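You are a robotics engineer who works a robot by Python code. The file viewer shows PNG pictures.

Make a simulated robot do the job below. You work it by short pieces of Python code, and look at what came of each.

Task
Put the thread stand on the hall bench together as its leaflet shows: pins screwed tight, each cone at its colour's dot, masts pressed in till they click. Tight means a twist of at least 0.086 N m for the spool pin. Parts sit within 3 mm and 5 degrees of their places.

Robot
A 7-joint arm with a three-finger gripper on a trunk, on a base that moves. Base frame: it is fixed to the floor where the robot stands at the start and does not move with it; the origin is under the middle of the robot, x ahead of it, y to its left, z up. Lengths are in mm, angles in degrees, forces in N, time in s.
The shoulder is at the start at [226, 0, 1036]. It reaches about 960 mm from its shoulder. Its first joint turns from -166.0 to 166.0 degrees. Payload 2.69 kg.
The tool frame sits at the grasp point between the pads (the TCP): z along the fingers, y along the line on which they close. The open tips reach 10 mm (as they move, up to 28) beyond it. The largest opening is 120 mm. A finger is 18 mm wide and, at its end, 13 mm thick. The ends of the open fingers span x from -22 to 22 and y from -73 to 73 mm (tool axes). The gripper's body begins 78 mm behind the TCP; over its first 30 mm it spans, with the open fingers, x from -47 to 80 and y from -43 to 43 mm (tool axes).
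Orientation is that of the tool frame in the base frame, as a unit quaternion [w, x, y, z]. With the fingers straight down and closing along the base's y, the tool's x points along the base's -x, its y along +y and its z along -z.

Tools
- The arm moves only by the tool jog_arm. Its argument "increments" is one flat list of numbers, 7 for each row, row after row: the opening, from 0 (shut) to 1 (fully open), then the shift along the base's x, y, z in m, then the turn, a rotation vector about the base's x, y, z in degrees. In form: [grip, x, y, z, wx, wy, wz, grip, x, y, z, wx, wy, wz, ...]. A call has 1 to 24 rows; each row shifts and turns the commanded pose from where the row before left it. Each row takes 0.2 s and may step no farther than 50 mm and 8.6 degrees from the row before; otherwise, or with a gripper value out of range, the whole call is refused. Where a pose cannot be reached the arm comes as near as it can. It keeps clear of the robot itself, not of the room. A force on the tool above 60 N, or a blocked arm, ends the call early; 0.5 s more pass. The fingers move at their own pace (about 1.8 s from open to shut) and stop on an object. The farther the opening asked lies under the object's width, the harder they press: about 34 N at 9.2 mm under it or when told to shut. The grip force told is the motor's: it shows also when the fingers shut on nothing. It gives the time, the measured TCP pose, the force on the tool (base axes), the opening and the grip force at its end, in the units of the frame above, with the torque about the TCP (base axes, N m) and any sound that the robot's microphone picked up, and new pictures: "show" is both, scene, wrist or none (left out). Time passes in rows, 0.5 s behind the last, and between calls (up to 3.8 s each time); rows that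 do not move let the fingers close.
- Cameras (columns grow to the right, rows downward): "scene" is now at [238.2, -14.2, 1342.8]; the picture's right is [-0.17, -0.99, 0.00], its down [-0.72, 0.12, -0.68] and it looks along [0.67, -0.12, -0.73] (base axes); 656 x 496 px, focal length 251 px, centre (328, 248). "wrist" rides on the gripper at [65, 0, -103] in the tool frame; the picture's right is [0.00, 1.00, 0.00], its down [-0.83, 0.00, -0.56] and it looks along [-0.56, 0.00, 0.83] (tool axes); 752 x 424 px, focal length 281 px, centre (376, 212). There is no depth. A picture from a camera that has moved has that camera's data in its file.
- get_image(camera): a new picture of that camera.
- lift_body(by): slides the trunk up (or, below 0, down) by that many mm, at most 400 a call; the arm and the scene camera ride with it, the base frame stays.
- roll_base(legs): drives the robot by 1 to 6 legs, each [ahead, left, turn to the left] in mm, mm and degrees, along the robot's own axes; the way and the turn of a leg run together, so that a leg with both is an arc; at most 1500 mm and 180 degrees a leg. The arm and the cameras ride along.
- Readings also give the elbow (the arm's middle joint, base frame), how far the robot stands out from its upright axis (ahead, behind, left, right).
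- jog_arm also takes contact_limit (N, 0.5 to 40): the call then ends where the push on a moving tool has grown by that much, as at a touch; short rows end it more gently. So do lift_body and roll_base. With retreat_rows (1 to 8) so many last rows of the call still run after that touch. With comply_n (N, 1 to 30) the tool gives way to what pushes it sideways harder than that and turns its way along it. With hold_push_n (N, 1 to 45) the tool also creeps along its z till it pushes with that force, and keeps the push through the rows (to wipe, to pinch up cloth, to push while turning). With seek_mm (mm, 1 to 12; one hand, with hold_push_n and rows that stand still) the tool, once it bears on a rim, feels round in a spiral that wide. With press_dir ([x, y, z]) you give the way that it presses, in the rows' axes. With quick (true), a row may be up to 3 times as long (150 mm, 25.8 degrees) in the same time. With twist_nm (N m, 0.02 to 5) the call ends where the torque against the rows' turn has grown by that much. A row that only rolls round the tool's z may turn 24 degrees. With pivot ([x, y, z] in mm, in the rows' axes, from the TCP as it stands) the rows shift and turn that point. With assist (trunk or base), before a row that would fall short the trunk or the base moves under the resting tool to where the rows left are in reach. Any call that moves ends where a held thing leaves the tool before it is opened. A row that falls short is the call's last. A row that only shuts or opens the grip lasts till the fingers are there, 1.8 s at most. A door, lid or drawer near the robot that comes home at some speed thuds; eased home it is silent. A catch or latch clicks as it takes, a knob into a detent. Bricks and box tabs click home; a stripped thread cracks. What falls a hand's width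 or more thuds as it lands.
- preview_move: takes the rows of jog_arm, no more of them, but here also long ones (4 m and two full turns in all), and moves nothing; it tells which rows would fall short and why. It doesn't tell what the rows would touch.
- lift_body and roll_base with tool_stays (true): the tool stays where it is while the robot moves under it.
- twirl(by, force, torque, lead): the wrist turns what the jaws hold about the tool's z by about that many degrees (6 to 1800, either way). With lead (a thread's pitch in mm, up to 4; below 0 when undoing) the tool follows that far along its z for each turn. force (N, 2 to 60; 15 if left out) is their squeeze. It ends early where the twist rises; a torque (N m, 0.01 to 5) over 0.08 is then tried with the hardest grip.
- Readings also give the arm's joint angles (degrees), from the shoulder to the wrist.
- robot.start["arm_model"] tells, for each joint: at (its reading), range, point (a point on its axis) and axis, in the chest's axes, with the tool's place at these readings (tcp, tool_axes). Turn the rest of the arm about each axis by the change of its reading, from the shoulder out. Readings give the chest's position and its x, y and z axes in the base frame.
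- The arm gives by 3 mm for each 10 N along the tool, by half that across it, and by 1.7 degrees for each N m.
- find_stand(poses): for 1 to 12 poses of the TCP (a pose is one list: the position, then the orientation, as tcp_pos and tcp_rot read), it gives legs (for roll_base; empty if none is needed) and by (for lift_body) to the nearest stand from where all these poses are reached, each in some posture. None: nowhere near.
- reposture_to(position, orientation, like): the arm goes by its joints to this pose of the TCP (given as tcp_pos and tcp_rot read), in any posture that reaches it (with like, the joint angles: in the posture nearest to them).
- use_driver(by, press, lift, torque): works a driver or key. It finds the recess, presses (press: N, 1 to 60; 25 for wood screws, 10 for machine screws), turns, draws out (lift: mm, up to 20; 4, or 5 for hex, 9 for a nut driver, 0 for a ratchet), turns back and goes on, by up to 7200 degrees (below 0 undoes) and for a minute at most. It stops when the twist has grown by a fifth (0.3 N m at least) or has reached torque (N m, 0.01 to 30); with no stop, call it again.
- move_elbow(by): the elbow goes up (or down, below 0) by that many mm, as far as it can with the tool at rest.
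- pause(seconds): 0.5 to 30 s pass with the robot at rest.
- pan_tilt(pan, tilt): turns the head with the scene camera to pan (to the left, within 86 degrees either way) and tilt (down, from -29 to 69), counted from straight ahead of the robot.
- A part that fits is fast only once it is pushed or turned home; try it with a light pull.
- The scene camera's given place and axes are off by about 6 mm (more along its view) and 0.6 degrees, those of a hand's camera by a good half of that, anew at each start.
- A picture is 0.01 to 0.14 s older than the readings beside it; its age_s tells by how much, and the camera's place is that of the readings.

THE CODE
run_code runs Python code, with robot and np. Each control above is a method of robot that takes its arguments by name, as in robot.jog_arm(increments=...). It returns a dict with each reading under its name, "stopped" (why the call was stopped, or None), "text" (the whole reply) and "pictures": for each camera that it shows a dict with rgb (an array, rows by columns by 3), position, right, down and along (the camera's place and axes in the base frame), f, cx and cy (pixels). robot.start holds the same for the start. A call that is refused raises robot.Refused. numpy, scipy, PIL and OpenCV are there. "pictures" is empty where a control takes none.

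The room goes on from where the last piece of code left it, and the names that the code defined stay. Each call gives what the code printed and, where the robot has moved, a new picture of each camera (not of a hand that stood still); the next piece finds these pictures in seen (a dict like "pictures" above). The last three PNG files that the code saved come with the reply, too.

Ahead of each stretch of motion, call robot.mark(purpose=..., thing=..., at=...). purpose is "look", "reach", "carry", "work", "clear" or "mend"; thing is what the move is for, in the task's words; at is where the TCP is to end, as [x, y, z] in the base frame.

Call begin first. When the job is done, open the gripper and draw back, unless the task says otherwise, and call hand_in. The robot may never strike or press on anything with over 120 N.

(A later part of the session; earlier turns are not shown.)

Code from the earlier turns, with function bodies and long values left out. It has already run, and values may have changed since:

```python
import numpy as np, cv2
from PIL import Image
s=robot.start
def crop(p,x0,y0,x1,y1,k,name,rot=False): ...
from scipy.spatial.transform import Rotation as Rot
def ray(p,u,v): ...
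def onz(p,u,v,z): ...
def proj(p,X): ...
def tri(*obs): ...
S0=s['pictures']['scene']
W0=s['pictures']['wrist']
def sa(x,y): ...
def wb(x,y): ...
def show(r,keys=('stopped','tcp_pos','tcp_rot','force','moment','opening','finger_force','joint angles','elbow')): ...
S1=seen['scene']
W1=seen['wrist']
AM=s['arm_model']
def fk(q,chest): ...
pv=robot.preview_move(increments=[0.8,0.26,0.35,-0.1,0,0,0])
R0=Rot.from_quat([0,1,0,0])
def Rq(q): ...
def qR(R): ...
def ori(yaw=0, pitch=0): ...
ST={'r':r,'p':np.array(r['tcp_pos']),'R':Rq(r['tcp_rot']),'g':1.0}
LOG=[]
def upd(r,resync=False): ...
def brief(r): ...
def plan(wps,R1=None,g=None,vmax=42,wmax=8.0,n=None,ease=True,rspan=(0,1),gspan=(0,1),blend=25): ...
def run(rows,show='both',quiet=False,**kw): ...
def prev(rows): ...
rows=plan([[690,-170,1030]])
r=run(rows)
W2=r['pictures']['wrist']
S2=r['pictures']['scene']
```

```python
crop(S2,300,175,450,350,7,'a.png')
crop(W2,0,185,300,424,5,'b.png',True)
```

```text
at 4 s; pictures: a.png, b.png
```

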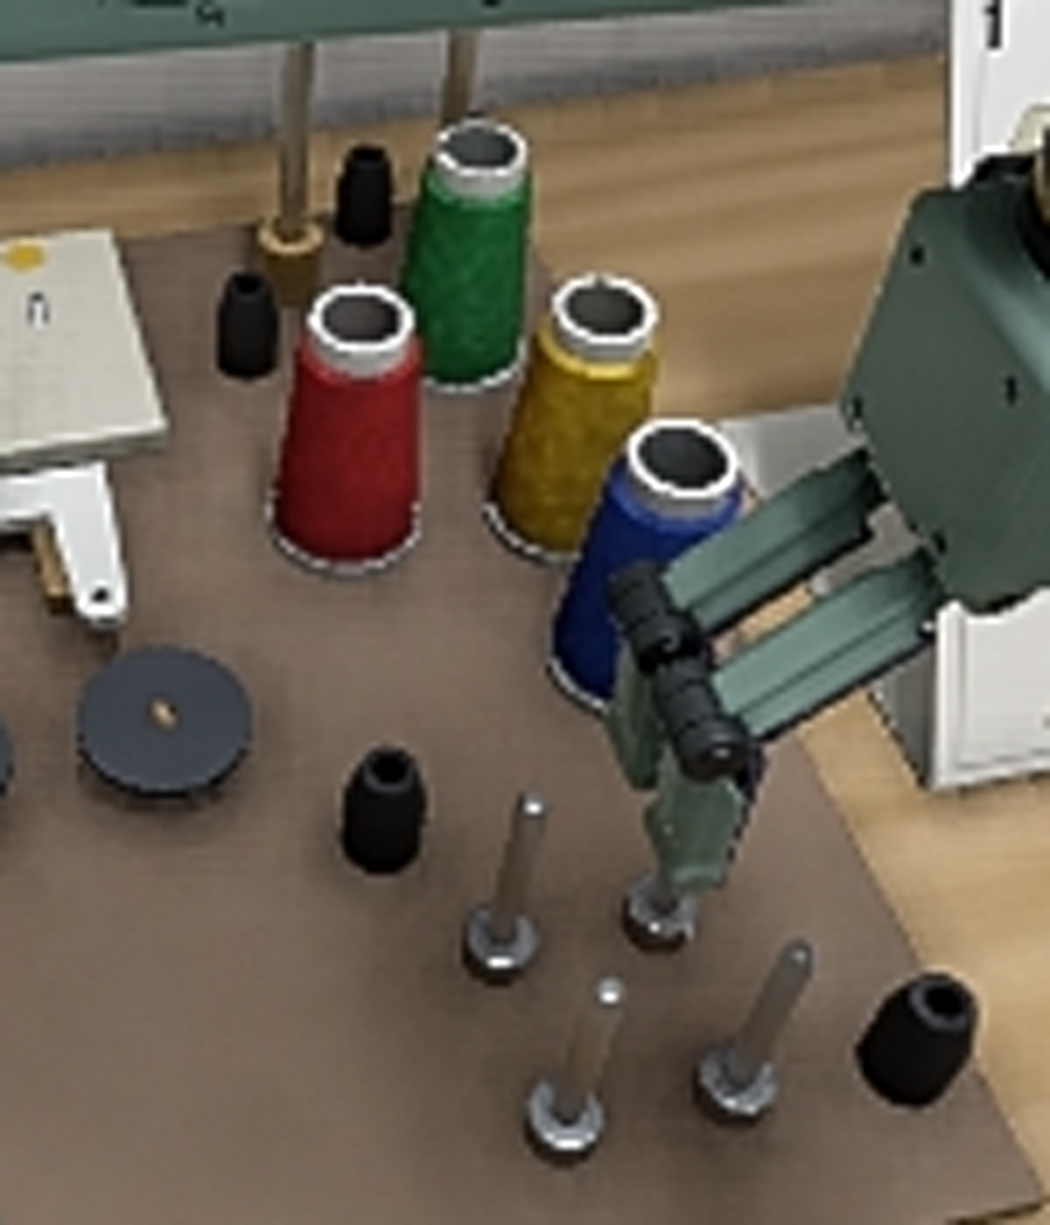

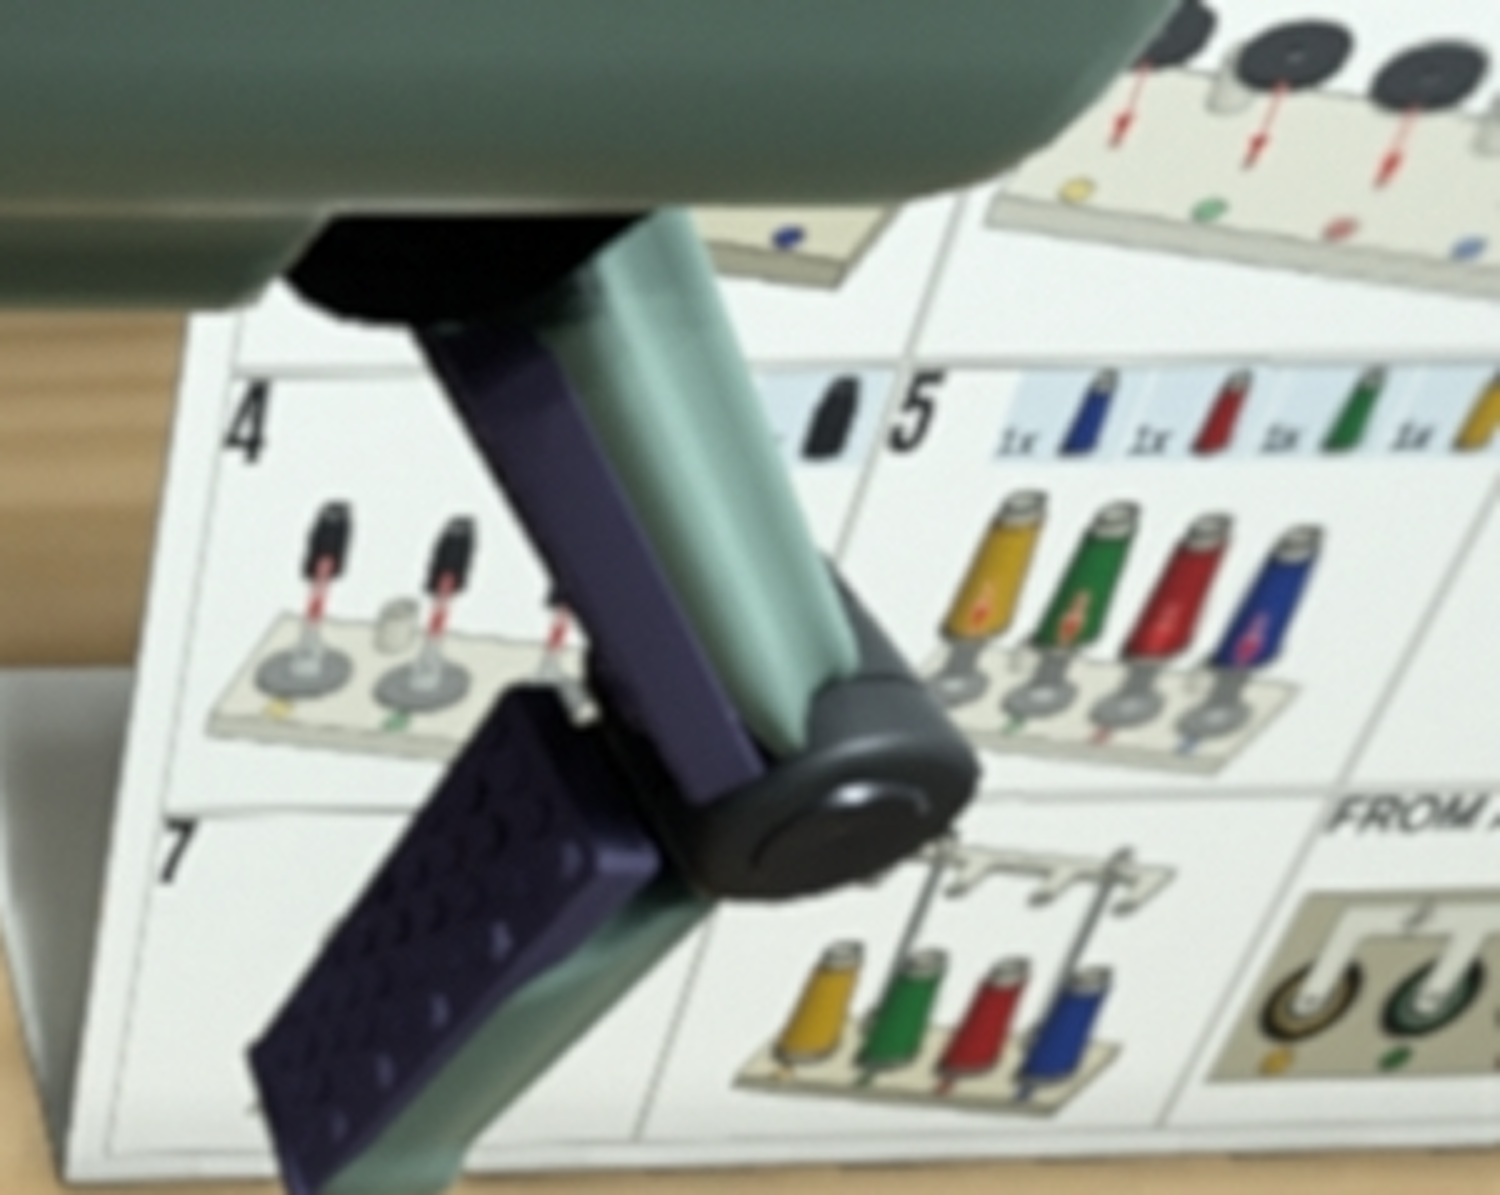

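```python
def s2(x,y):return (S2,300+x/7,175+y/7)
def w2(x,y):return (W2,560-x/4,380-y/4)
# pixel-centre convention for crops: subtract 0.5 later in the fine fit
T={}
T['pinA']=tri(s2(532,805),w2(476,712));T['pinC']=tri(s2(608,990),w2(443,965));T['pinD']=tri(s2(798,955),w2(722,958))
T['h1']=tri(s2(388,768),w2(433,648));T['h2']=tri(s2(940,995),w2(966,1028))
T['red']=tri(s2(360,318),w2(527,146),sa(733,367));T['yel']=tri(s2(605,310),w2(806,165),sa(872,362));T['blu']=tri(s2(683,458),w2(820,326))
T['grn']=tri(s2(481,152),sa(816,290))
T['peg4']=tri(s2(165,712),w2(268,558),sa(620,584))
T['dotY']=tri(s2(22,257),w2(358,124),sa(565,376))
T['m1base']=tri(s2(291,238),w2(610,128))
T['m1top']=tri((S1,344,153),sa(707,105))
T['h3']=tri(s2(247,278),sa(690,380));T['h4']=tri(s2(370,150),sa(768,318))
for k,v in T.items(): print(k,v)
for n,(x,y) in dict(h3=(247,358),h4=(364,228),m1=(290,290),h1=(382,845)).items(): print(n,onz(*s2(x,y),822))
print('wall',onz(S0,219,400,0),onz(S0,218,435,0),onz(W0,582,122,0),onz(W0,622,5,0))
print('bench left',onz(S1,162,216,820),onz(S1,79,455,820))
# mast 2 from S0 top and S2 shaft
o,d=ray(*sa(814,98));o2,d2=ray(*s2(460,60));o3,d3=ray(*s2(455,115))
n=np.cross(d2,[0,0,1]);t=((o2-o)@n)/(d@n);print('m2top',o+t*d)
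o,d=ray(*sa(707,105));o2,d2=ray(*s2(295,120));n=np.cross(d2,[0,0,1]);t=((o2-o)@n)/(d@n);print('m1top',o+t*d)
def swivel(r):
    X,M,P,A=fk(r['joint angles'],np.array(r['chest position']))
    sh,e,w=P[1],P[3],P[5];u=(w-sh)/np.linalg.norm(w-sh);up=np.array([0,0,1.]);up=up-u*(up@u);up/=np.linalg.norm(up);lf=np.cross(up,u)
    return np.degrees(np.arctan2((e-sh)@lf,(e-sh)@up)),np.linalg.norm(w-sh)
print(swivel(s),swivel(r))
q=list(r['joint angles']);q[3]=2;X,M,P,A=fk(q,np.zeros(3));print(np.linalg.norm(P[5]-P[1]))
```

```text
pinA (array([ 762.06, -109.1 ,  908.65]), [array([-0. , -0.1]), array([ 0. , -0.2])])
pinC (array([ 700.97, -110.97,  910.73]), [array([-0. , -0.1]), array([-0. , -0.3])])
pinD (array([ 703.87, -166.99,  907.14]), [array([-0.1, -0.2]), array([-0.1, -0.4])])
h1 (array([811.03, -81.74, 864.29]), [array([ 0. , -0.1]), array([ 0. , -0.3])])
h2 (array([ 703.87, -224.09,  863.14]), [array([0.3, 0.4]), array([0.4, 0.9])])
red (array([ 957.98, -102.65,  930.27]), [array([-0. , -0.3]), array([0.6, 0.4]), array([0.3, 0.4])])
yel (array([ 944.49, -189.44,  932.77]), [array([ 0.1, -0.3]), array([0.7, 0.5]), array([0.2, 0.4])])
blu (array([ 870.78, -191.56,  930.7 ]), [array([ 0.1, -0.3]), array([ 0.3, -0.6])])
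grn (array([1035.38, -169.28,  938.52]), [array([ 0.2, -0.1]), array([-0.1,  0.1])])
peg4 (array([860.33, -15.11, 845.43]), [array([-0.1, -0.4]), array([0.6, 0. ]), array([0.3, 0.3])])
dotY (array([1126.08,    7.34,  839.16]), [array([ 0.1, -0.2]), array([0.2, 0.4]), array([0.1, 0.3])])
m1base (array([1106.15, -112.17,  848.65]), [array([ 0., -0.]), array([ 0., -0.])])
m1top (array([1083.8 , -106.26, 1042.78]), [array([ 0.2, -0.2]), array([-0.1,  0.1])])
h3 (array([1063.19,  -83.14,  864.4 ]), [array([-0.1,  0.1]), array([ 0.1, -0. ])])
h4 (array([1134.83, -152.86,  869.96]), [array([-0.3,  0.3]), array([ 0.3, -0.2])])
h3 [1059.75  -83.65  822.  ]
h4 [1140.36 -155.91  822.  ]
m1 [1101.78 -111.83  822.  ]
h1 [807.74 -82.31 822.  ]
wall [596.55 440.82   0.  ] [460.7  429.14   0.  ] [610.83 462.34   0.  ] [208.69 434.97   0.  ]
bench left [1202.42  456.4   820.  ] [594.25 426.02 820.  ]
m2top [1101.18 -179.11 1037.07]
m1top [1089.53 -107.3  1041.14]
(np.float64(92.25472079766368), np.float64(529.0813345899106)) (np.float64(88.34933212565042), np.float64(377.4593462158066))
721.09792260985
at 4 s; pictures: none, as the robot has not moved
```

```python
robot.mark(purpose="reach",thing="first disc",at=[860,-15,860])
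r=robot.roll_base(legs=[[0,-75,0]],tool_stays=True);upd(r,True);brief(r)
S3=r['pictures'].get('scene')
ST['R']=Rq(r['tcp_rot'])
rows=plan([[815,-20,950]],R1=ori(0))
print(len(rows),prev(rows))
r=run(rows)
W4=r['pictures']['wrist'];S4=r['pictures']['scene']
crop(W4,200,60,560,380,4,'a.png',True)
print(swivel(r))
```

```text
t 6.4 stop None p [690.0, -167.9, 1030.5] cmd [ 690.  -167.9 1030.5] yaw -0.0 z [0.0, 0.0, -1.0] 
  F [-0.2, -0.5, 1.2] M [-0.03, 0.0, 0.02] open 119.8 gf 0.0 
  q [-34.2, 100.8, 48.5, 135.2, 51.1, 109.0, 68.1] elb [787.3, 152.0, 1125.9] chest [384.2, -25.0, 1037.3]
7 every row is in reach
t 8.2 stop None p [813.5, -20.1, 950.8] cmd [815. -20. 950.] yaw 0.0 z [-0.002, -0.002, -1.0] 
  F [0.0, 0.0, 0.0] M [0.01, 0.02, -0.01] open 119.8 gf 0.1 
  q [-69.3, 103.0, 69.0, 131.0, 66.2, 96.6, 114.5] elb [637.0, 290.8, 1129.0] chest [384.1, -25.4, 1037.3]
  >> joints allow a turn about the tool's z of: [60.0, -80.0]
(np.float64(86.23940131766311), np.float64(362.8011927084729))
at 8 s; pictures: scene, wrist, a.png
```

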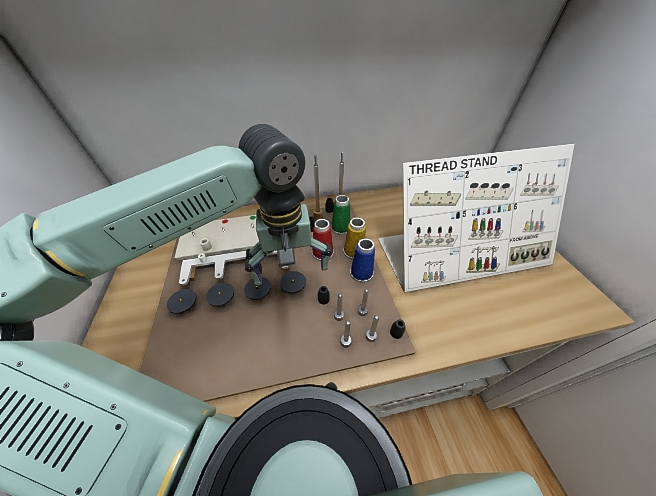

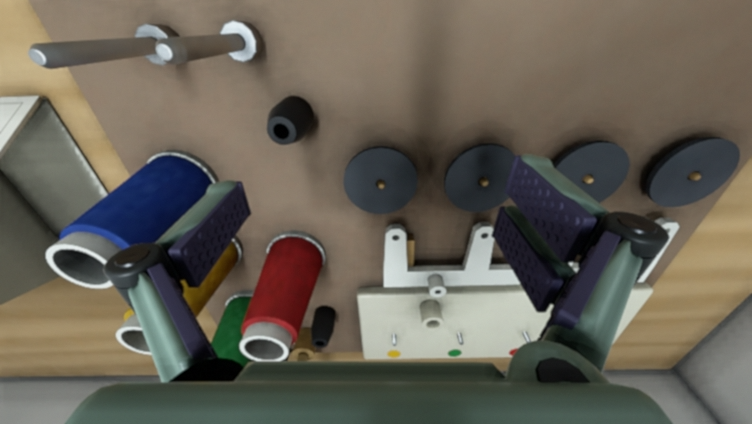

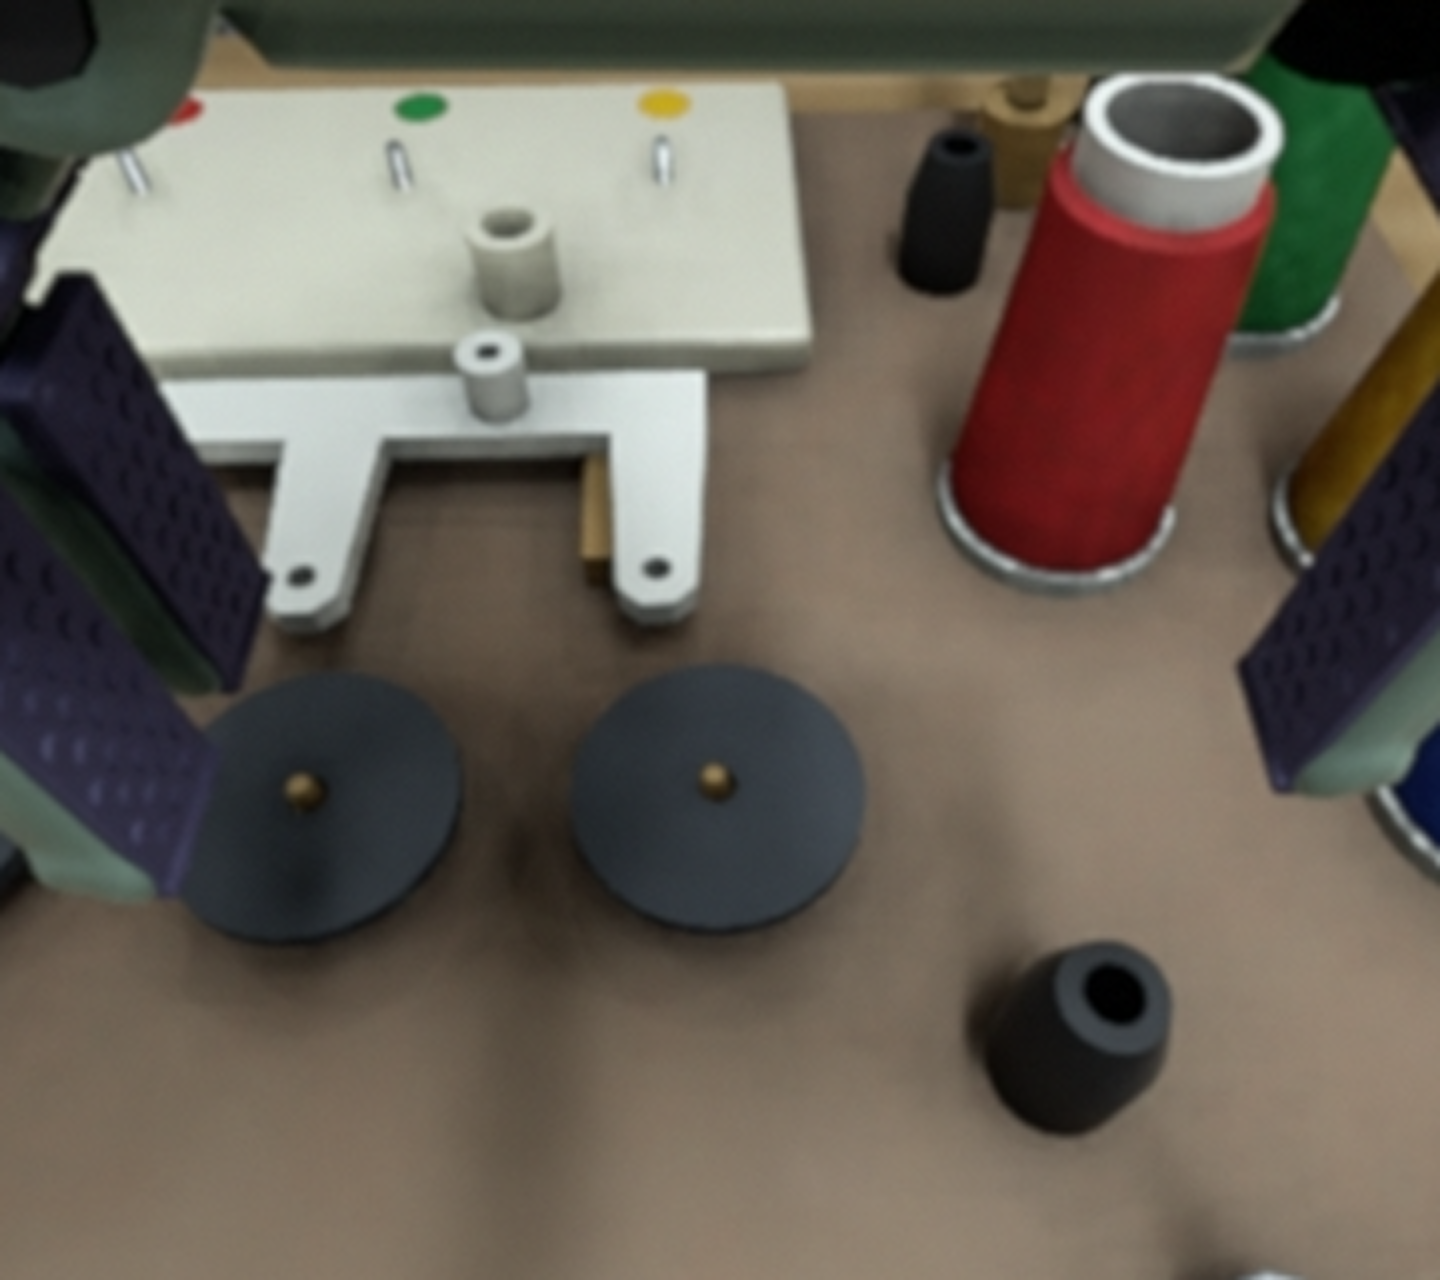

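```python
crop(S4,395,140,580,295,7,'a.png')
crop(S4,300,145,390,290,10,'b.png')
crop(S4,160,205,420,355,6,'c.png')
```

```text
at 8 s; pictures: a.png, b.png, c.png
```

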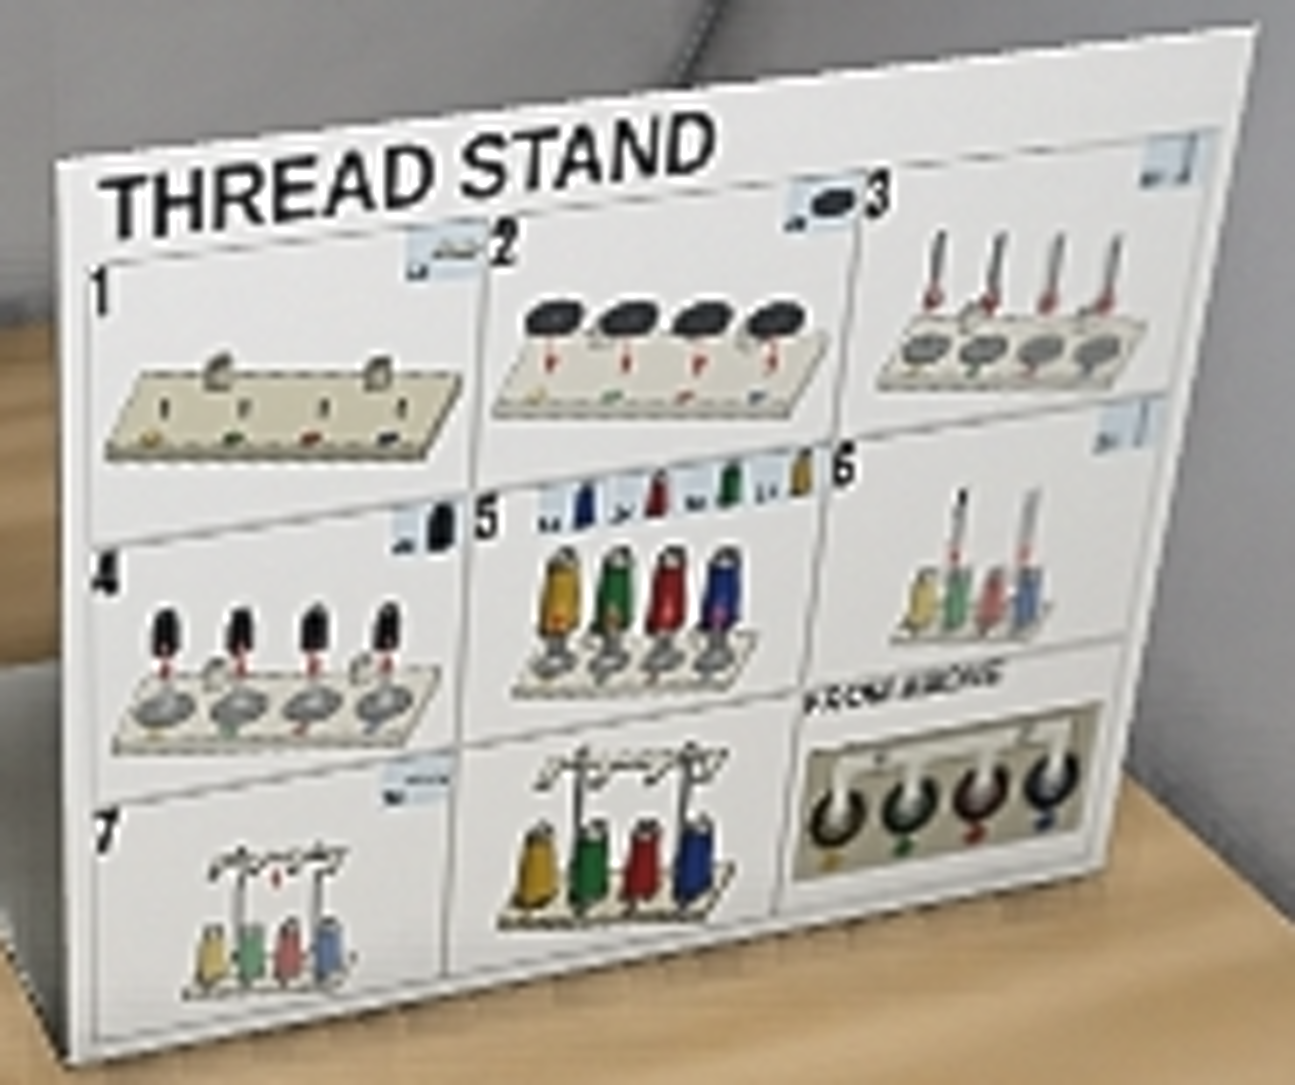

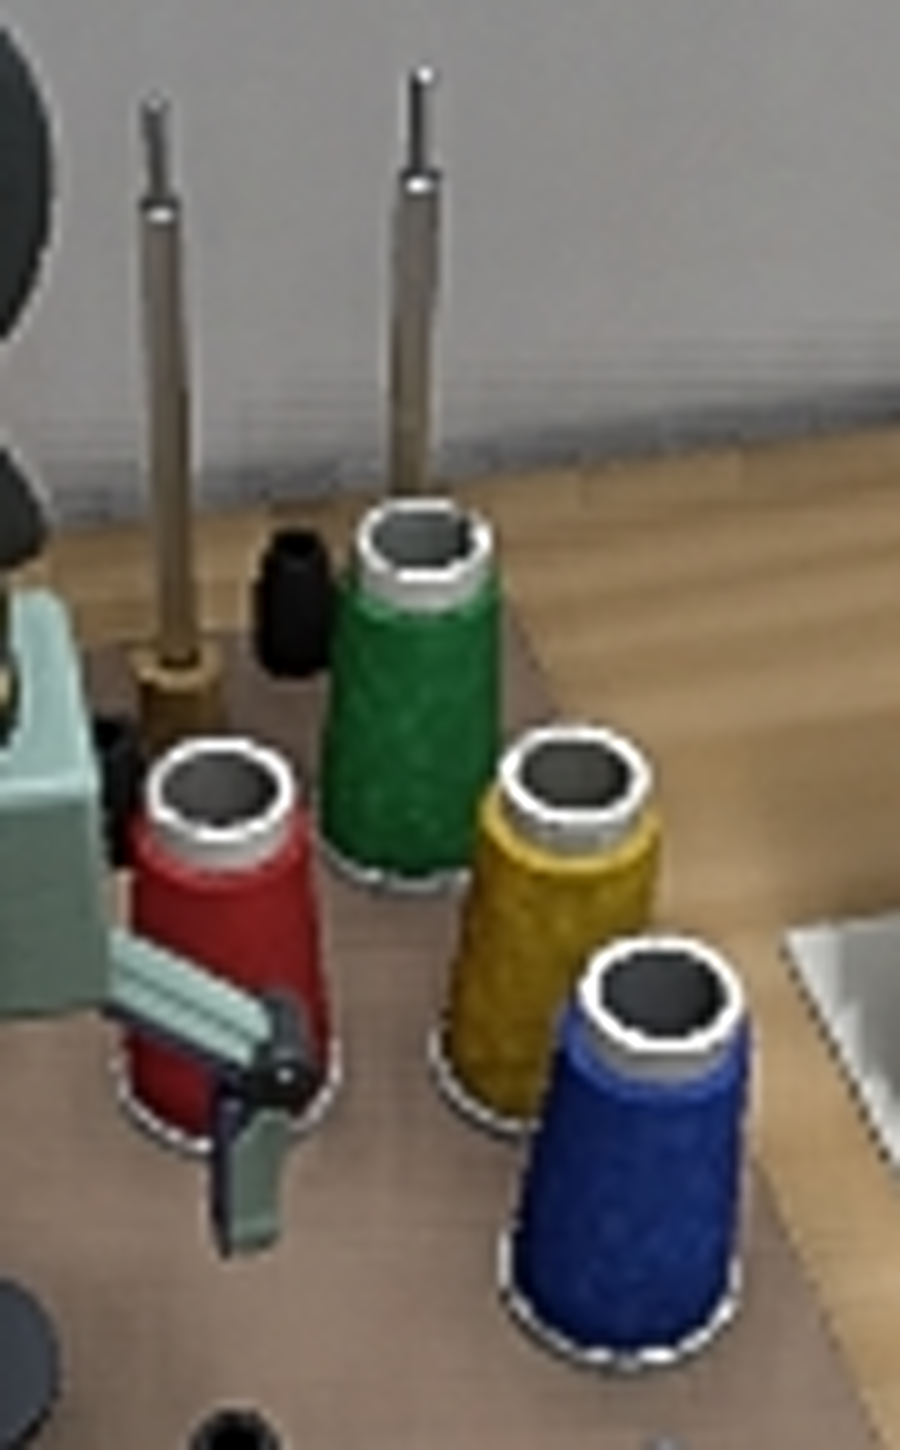

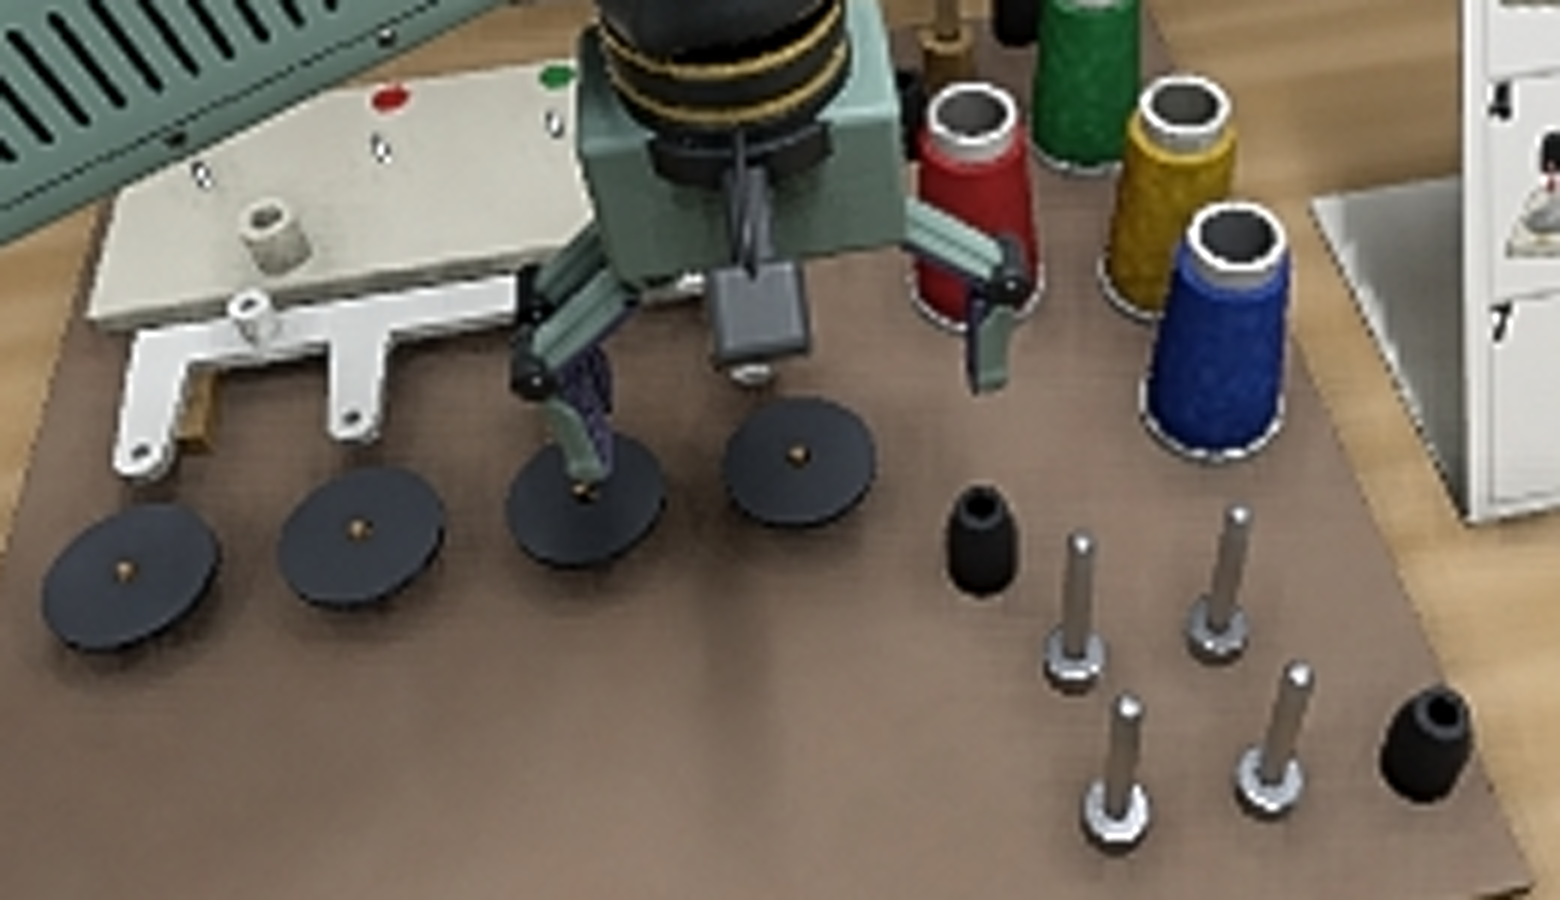

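```python
from scipy.optimize import least_squares
from scipy.ndimage import map_coordinates, gaussian_filter
def s4b(x,y):return (S4,300+x/10,145+y/10)
def s4c(x,y):return (S4,160+x/6,205+y/6)
def w4(x,y):return (W4,560-x/4,380-y/4)
def s1c(x,y):return (S1,190+x/8,195+y/8)
def w1a(x,y):return (W1,440+x/5,130+y/5)
OBS=[]
def add(f,**k):
    for n,xy in k.items(): OBS.append((n,)+f(*xy))
add(s4b,m1top=(153,100),m2top=(421,70),m1sh=(160,205),m2sh=(419,180),h4=(296,545),grn=(425,540),red=(221,787),yel=(575,774),blu=(663,993),m1base=(177,663))
add(s4c,dotR=(391,98),dotG=(557,77),sock1=(266,216),boss1=(250,303),eye1=(140,453),eye2=(351,417),h1=(981,503),h2=(1443,708),pinA=(1082,541),pinB=(1239,514),pinC=(1128,705),pinD=(1299,673),peg1=(124,570),peg2=(358,528),peg4=(798,453),matR=(1532,885))
add(w4,dotY=(664,104),dotG=(421,107),sock2=(508,221),boss2=(488,352),eye4=(657,568),eye3=(301,576),peg4=(714,776),peg3=(301,787),h1=(1115,994),h3=(959,145),red=(1184,123))
add(s1c,dotB=(257,215),dotR=(480,186),dotG=(696,158),dotY=(906,129),sock1=(340,342),sock2=(828,268),boss1=(329,454),boss2=(840,377),eye1=(199,647),eye2=(475,600),eye3=(739,558),eye4=(994,517),peg1=(198,797),peg2=(497,745),peg3=(787,695))
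add(s2,pinA=(532,805),pinC=(608,990),pinD=(798,955),h1=(388,768),h2=(940,995),red=(360,318),yel=(605,310),blu=(683,458),grn=(481,152),peg4=(165,712),dotY=(22,257),m1base=(291,238),h3=(247,278),h4=(370,152),eye4=(99,595),matR=(1043,1200))
add(w2,pinA=(476,712),pinB=(715,706),pinC=(443,965),pinD=(722,958),h1=(433,648),h2=(966,1028),red=(527,146),yel=(806,165),blu=(820,326),peg4=(268,558),dotY=(358,124),dotG=(178,126),m1base=(610,128),sock2=(199,209),boss2=(164,294),eye4=(262,435),matR=(1058,1277))
add(sa,m1top=(707,105),m2top=(814,98),m1sh=(711,150),m2sh=(812,143),red=(733,367),yel=(872,362),grn=(816,290),dotB=(228,412),dotR=(343,400),dotG=(456,387),dotY=(565,376),peg1=(192,642),peg2=(338,622),peg3=(482,603),peg4=(620,584),eye1=(195,583),eye2=(331,566),eye3=(463,549),eye4=(590,533),sock1=(268,455),sock2=(516,424),pinA=(797,583),h1=(737,597))
add(w1a,h2=(208,246),blu=(264,848),yel=(213,997),eye2=(1126,734),sock1=(1121,954),dotB=(1048,1043),matR=(105,25))
OBS+= [('peg1',W4,695.5,177),('peg2',W4,589.5,180.5),('pinA',W4,164,52),('pinB',W4,37,56)]
OBS+= [('peg1',)+wb(252,212),('peg2',)+wb(366,210),('eye1',)+wb(282,170),('matR',)+wb(866,428)]
def corr(p,c):
    M=np.array([p['right'],p['down'],p['along']],float).T
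    U,_,Vt=np.linalg.svd(M);M=U@Vt
    M2=M@Rot.from_rotvec(c[3:],degrees=True).as_matrix()
    q=dict(p);q['position']=p['position']+M@c[:3];q['right'],q['down'],q['along']=M2.T
    return q
CAL={'s':np.zeros(6),'w':np.zeros(6)}
def C(p): return corr(p,CAL['w'] if p['cx']==376 else CAL['s'])
def BA(verbose=True):
    names=sorted({o[0] for o in OBS});names=[n for n in names if sum(o[0]==n for o in OBS)>1]
    ob=[o for o in OBS if o[0] in names]
    X0=np.array([tri(*[(C(o[1]),o[2],o[3]) for o in ob if o[0]==n])[0] for n in names])
    def res(x):
        cs,cw=x[:6],x[6:12];X=x[12:].reshape(-1,3);cc={};out=[]
        for o in ob:
            n,p,u,v=o[:4];sg=o[4] if len(o)>4 else 0.35
            if id(p) not in cc: cc[id(p)]=corr(p,cw if p['cx']==376 else cs)
            out+=list((proj(cc[id(p)],X[names.index(n)])-[u,v])/sg)
        out+=list(cs/[4,4,6,.4,.4,.4])+list(cw/[2,2,3,.25,.25,.25])
        return np.array(out)
    f=least_squares(res,np.r_[CAL['s'],CAL['w'],X0.ravel()],loss='soft_l1')
    CAL['s'],CAL['w']=f.x[:6],f.x[6:12]
    sd=np.sqrt(np.diag(np.linalg.inv(f.jac.T@f.jac)))
    P={n:f.x[12+3*i:15+3*i] for i,n in enumerate(names)}
    if verbose:
        print('scene',CAL['s'],sd[:6]);print('wrist',CAL['w'],sd[6:12]);print('rms',np.sqrt(np.mean(f.fun**2)))
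        for i,n in enumerate(names): print(n,P[n],sd[12+3*i:15+3*i])
        for i,o in enumerate(ob):
            if np.abs(f.fun[2*i:2*i+2]).max()>2.5: print('out',o[0],o[1]['cx'],o[1]['position'],f.fun[2*i:2*i+2])
    return P
P=BA()
```

```text
scene [ 3.66 -6.31 -1.32 -0.36 -0.3   0.29] [2.43 2.41 2.87 0.11 0.12 0.1 ]
wrist [ 0.83 -0.75  0.87 -0.34  0.01 -0.01] [2.13 2.15 2.85 0.11 0.08 0.1 ]
rms 0.8756478320624816
blu [ 867.54 -190.29  936.04] [2.57 2.18 2.81]
boss1 [970.49 210.   861.57] [8.28 4.25 8.64]
boss2 [973.97  44.21 863.51] [2.99 2.26 3.07]
dotB [1113.57  252.83  846.69] [3.03 2.58 3.03]
dotG [1121.49   89.3   843.29] [3.56 2.36 3.27]
dotR [1117.12  171.08  844.94] [6.74 2.88 5.53]
dotY [1125.14    7.28  842.41] [3.34 2.22 3.17]
eye1 [906.42 246.4  850.44] [2.75 2.47 3.04]
eye2 [908.97 163.65 851.91] [2.63 2.33 2.94]
eye3 [912.47  81.83 850.57] [2.84 2.34 3.31]
eye4 [918.48   0.37 846.45] [2.63 2.19 2.95]
grn [1042.07 -172.18  935.8 ] [6.17 2.75 4.81]
h1 [810.7  -81.78 867.65] [2.42 2.18 2.77]
h2 [ 702.67 -222.06  870.15] [2.48 2.23 2.82]
h3 [1067.78  -83.88  862.88] [6.24 2.49 4.63]
h4 [1126.93 -151.97  876.18] [13.53  3.86 10.42]
m1base [1104.75 -111.45  852.07] [4.04 2.24 3.6 ]
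m1sh [1097.39 -111.05 1011.17] [9.46 2.5  5.47]
m1top [1103.18 -110.96 1037.12] [9.95 2.53 5.35]
m2sh [1100.07 -180.23 1009.68] [9.69 3.1  5.62]
m2top [1116.35 -183.82 1031.88] [10.24  3.13  5.51]
matR [ 656.32 -246.95  823.6 ] [2.45 2.26 2.79]
peg1 [853.12 241.24 847.29] [2.44 2.4  2.85]
peg2 [856.39 156.16 847.74] [2.45 2.31 2.89]
peg3 [858.89  70.6  848.49] [2.58 2.29 3.21]
peg4 [864.13 -13.97 844.14] [2.54 2.19 2.96]
pinA [ 761.04 -109.64  914.51] [2.39 2.17 2.71]
pinB [ 762.68 -164.02  915.47] [2.4  2.19 2.71]
pinC [ 700.82 -111.27  914.9 ] [2.45 2.19 2.95]
pinD [ 702.85 -166.13  913.52] [2.49 2.19 3.14]
red [ 956.4  -103.05  933.78] [2.54 2.16 2.77]
sock1 [1013.83  207.22  870.45] [2.76 2.39 2.95]
sock2 [1024.53   44.11  866.11] [3.59 2.49 3.32]
yel [ 942.56 -188.99  935.99] [2.65 2.18 2.85]
out pinA 376.0 [ 624.7 -169.6 1131.5] [0.13 3.89]
out pinB 376.0 [ 624.7 -169.6 1131.5] [-0.33  4.86]
out red 376.0 [ 624.7 -169.6 1131.5] [0.09 3.6 ]
out yel 376.0 [ 624.7 -169.6 1131.5] [0.22 2.88]
out blu 376.0 [ 527.2 -367.  1211.2] [-0.29 -3.37]
out yel 376.0 [ 527.2 -367.  1211.2] [-0.25 -2.96]
out matR 376.0 [ 527.2 -367.  1211.2] [-0.7  -4.11]
at 8 s; pictures: none, as the robot has not moved
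```

```python
def gray(p): return p['rgb'].astype(float).mean(2)
def edge_line(p,a,b,n=30,w=4,ch=None):
    g=gaussian_filter(gray(p) if ch is None else p['rgb'][...,ch].astype(float),0.7)
    a=np.array(a,float);b=np.array(b,float);t=(b-a)/np.linalg.norm(b-a);nn=np.array([-t[1],t[0]])
    out=[]
    ss=np.arange(-w,w+.01,.1)
    for u in np.linspace(0,1,n):
        c=a+(b-a)*u
        v=0
        for k in(-2,-1,0,1,2):
            pts=c+k*t+ss[:,None]*nn
            v=v+map_coordinates(g,[pts[:,1]-.5,pts[:,0]-.5],order=3)
        d=np.abs(np.gradient(v));out.append(ss[np.argmax(d)])
    return np.array(out)
print(edge_line(W1,(100,117),(745,96),w=6))
print(edge_line(W2,(5,27),(700,1),w=6))
print(edge_line(W2,(302,60),(745,43),w=5))
print(edge_line(S0,(116,317),(315,284),w=4))
print(edge_line(S4,(420,372),(628,323),w=4))
print(edge_line(S1,(160,222),(82,448),w=4))
```

```text
[ 1.1  0.9  1.1  0.9  1.2  1.3  0.9  1.2  1.3  1.1  1.8 -2.8  1.7  1.7  1.7  1.7  1.4  1.4  1.7  1.1  1.4  1.7  1.2  1.5  1.9 -6.  -6.  -3.8  2.3  1.9]
[-0.7 -0.3 -0.4 -0.7 -1.2 -1.5 -1.5 -1.7 -1.7 -1.5 -1.1 -0.7 -0.3  0.4  0.5  0.5  0.7 -0.5 -1.6 -1.9 -1.9 -2.1 -2.3 -5.9 -5.  -4.1 -3.2 -2.3 -1.4 -0.5]
[-1.1 -1.1 -1.  -1.2 -0.9 -1.1 -1.  -1.  -1.4 -1.1 -1.3 -1.3 -1.2  1.1 -1.2 -1.4  1.  -1.3  1.2  1.1  1.1  1.1  1.   0.8  1.   0.3 -0.  -0.8 -1.1  0.6]
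[-0.9 -1.  -1.1 -1.1 -1.1 -1.2 -1.3 -1.2 -1.3 -1.3 -1.4 -1.4 -1.4 -1.5 -1.6 -1.7 -1.6 -1.7 -1.8 -1.8 -1.9 -1.9 -2.  -2.  -2.  -2.1 -2.2 -2.2 -2.2 -2.4]
[1.2 1.3 1.2 1.2 1.2 1.2 1.2 1.2 1.1 1.1 1.2 1.1 1.  1.1 1.1 1.  1.  1.1 1.1 1.1 1.  0.8 0.8 0.8 0.9 0.8 0.8 0.9 0.8 0.8]
[-1.4 -1.4 -1.2 -1.2 -1.  -0.9 -0.8 -0.6 -0.6 -0.4 -0.4 -0.2 -0.1  0.   0.1  0.2  0.5  0.6  0.6  0.6  0.8  0.8  1.   1.2  1.2  1.3  1.5  1.7  1.7  1.8]
at 8 s; pictures: none, as the robot has not moved
```

```python
def circ_pts(c,rad,n=72,nrm=None,a0=0,a1=360):
    a=np.radians(np.linspace(a0,a1,n,endpoint=False))
    if nrm is None: e1,e2=np.array([1.,0,0]),np.array([0,1.,0])
    else:
        nrm=np.array(nrm,float);nrm/=np.linalg.norm(nrm);e1=np.cross([0,1,0],nrm);e1/=np.linalg.norm(e1);e2=np.cross(nrm,e1)
    return np.asarray(c)+rad*(np.cos(a)[:,None]*e1+np.sin(a)[:,None]*e2)
def circ_edges(p,c,rad,w=3,sign=0,arcs=((0,360),),n=72,sig=0.6,chan=None,minmag=1.0):
    """edge pixels near a projected level circle; sign>0: brighter outside"""
    pc=C(p);g=gaussian_filter(gray(p) if chan is None else chan,sig);ss=np.arange(-w,w+.01,.1);E=[]
    for a0,a1 in arcs:
        m=max(4,int(n*(a1-a0)/360))
        U=proj(pc,circ_pts(c,rad,m,None,a0,a1));U2=proj(pc,circ_pts(c,rad,m,None,a0+1,a1+1));cc=proj(pc,c)
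        for u,u2 in zip(U,U2):
            t=(u2-u)/np.linalg.norm(u2-u);nn=np.array([-t[1],t[0]]);nn*=np.sign(nn@(u-cc))
            pts=u+ss[:,None]*nn
            v=map_coordinates(g,[pts[:,1]-.5,pts[:,0]-.5],order=3,mode='nearest');d=np.gradient(v)*10
            d=np.abs(d) if sign==0 else d*sign
            i=np.argmax(d)
            if 0<i<len(ss)-1 and d[i]>minmag: E.append(pts[i])
    return np.array(E)
def circ_fit(views,c,rad,fixz=False,fixr=False):
    """views: list of (picture, edge pixels)"""
    c=np.array(c,float)
    def un(x): return np.array([x[0],x[1],c[2] if fixz else x[2]]),(rad if fixr else x[3])
    def res(x):
        cc,rr=un(x);out=[]
        for p,E in views:
            pc=C(p);d=pc['along']+np.outer((E[:,0]-pc['cx'])/pc['f'],pc['right'])+np.outer((E[:,1]-pc['cy'])/pc['f'],pc['down'])
            t=(cc[2]-pc['position'][2])/d[:,2];X=pc['position']+d*t[:,None]
            out+=list((np.linalg.norm(X[:,:2]-cc[:2],axis=1)-rr)*pc['f']/t)
        return np.r_[out,1e-3*(x[2]-c[2]),1e-3*(x[3]-rad)]
    f=least_squares(res,np.r_[c,rad],loss='cauchy',f_scale=0.4)
    return (*un(f.x),np.median(np.abs(f.fun)))
def overlay(p,curves,box,k,name,rot=True,pts=None):
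    x0,y0,x1,y1=box;im=cv2.resize(p['rgb'][y0:y1,x0:x1],None,fx=k,fy=k,interpolation=cv2.INTER_CUBIC).copy()
    for X in curves:
        for u in proj(C(p),np.atleast_2d(X)): cv2.circle(im,(int(round((u[0]-x0)*k-.5)),int(round((u[1]-y0)*k-.5))),1,(255,0,0),-1)
    if pts is not None:
        for u in pts: cv2.circle(im,(int(round((u[0]-x0)*k-.5)),int(round((u[1]-y0)*k-.5))),1,(0,255,0),-1)
    if rot: im=im[::-1,::-1]
    Image.fromarray(np.ascontiguousarray(im)).save(name)
c=np.array([863,-14.5,840.]);rad=33
for it in range(3):
    E4=circ_edges(W4,c,rad,w=4 if it==0 else 2,sign=1);c,rad,e=circ_fit([(W4,E4)],c,rad,fixz=True)
print(c,rad,e)
rows=plan([[c[0],c[1],905]],g=80/120,n=5)
r=run(rows)
W5=r['pictures']['wrist'];S5=r['pictures']['scene']
crop(W5,200,40,560,380,4,'a.png',True)
```

```text
[863.22 -13.96 840.  ] 32.50663942078311 0.20228102526647418
t 9.6 stop None p [863.8, -15.0, 904.3] cmd [863.22 -13.96 905.  ] yaw -0.0 z [0.0, -0.002, -1.0] 
  F [-0.2, -0.4, 0.5] M [0.01, -0.04, 0.01] open 79.5 gf 0.1 
  q [-65.7, 99.8, 77.7, 125.5, 74.9, 93.9, 118.7] elb [661.7, 283.4, 1106.0] chest [384.1, -25.4, 1037.3]
  >> joints allow a turn about the tool's z of: [50.0, -160.0]
at 10 s; pictures: scene, wrist, a.png
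```

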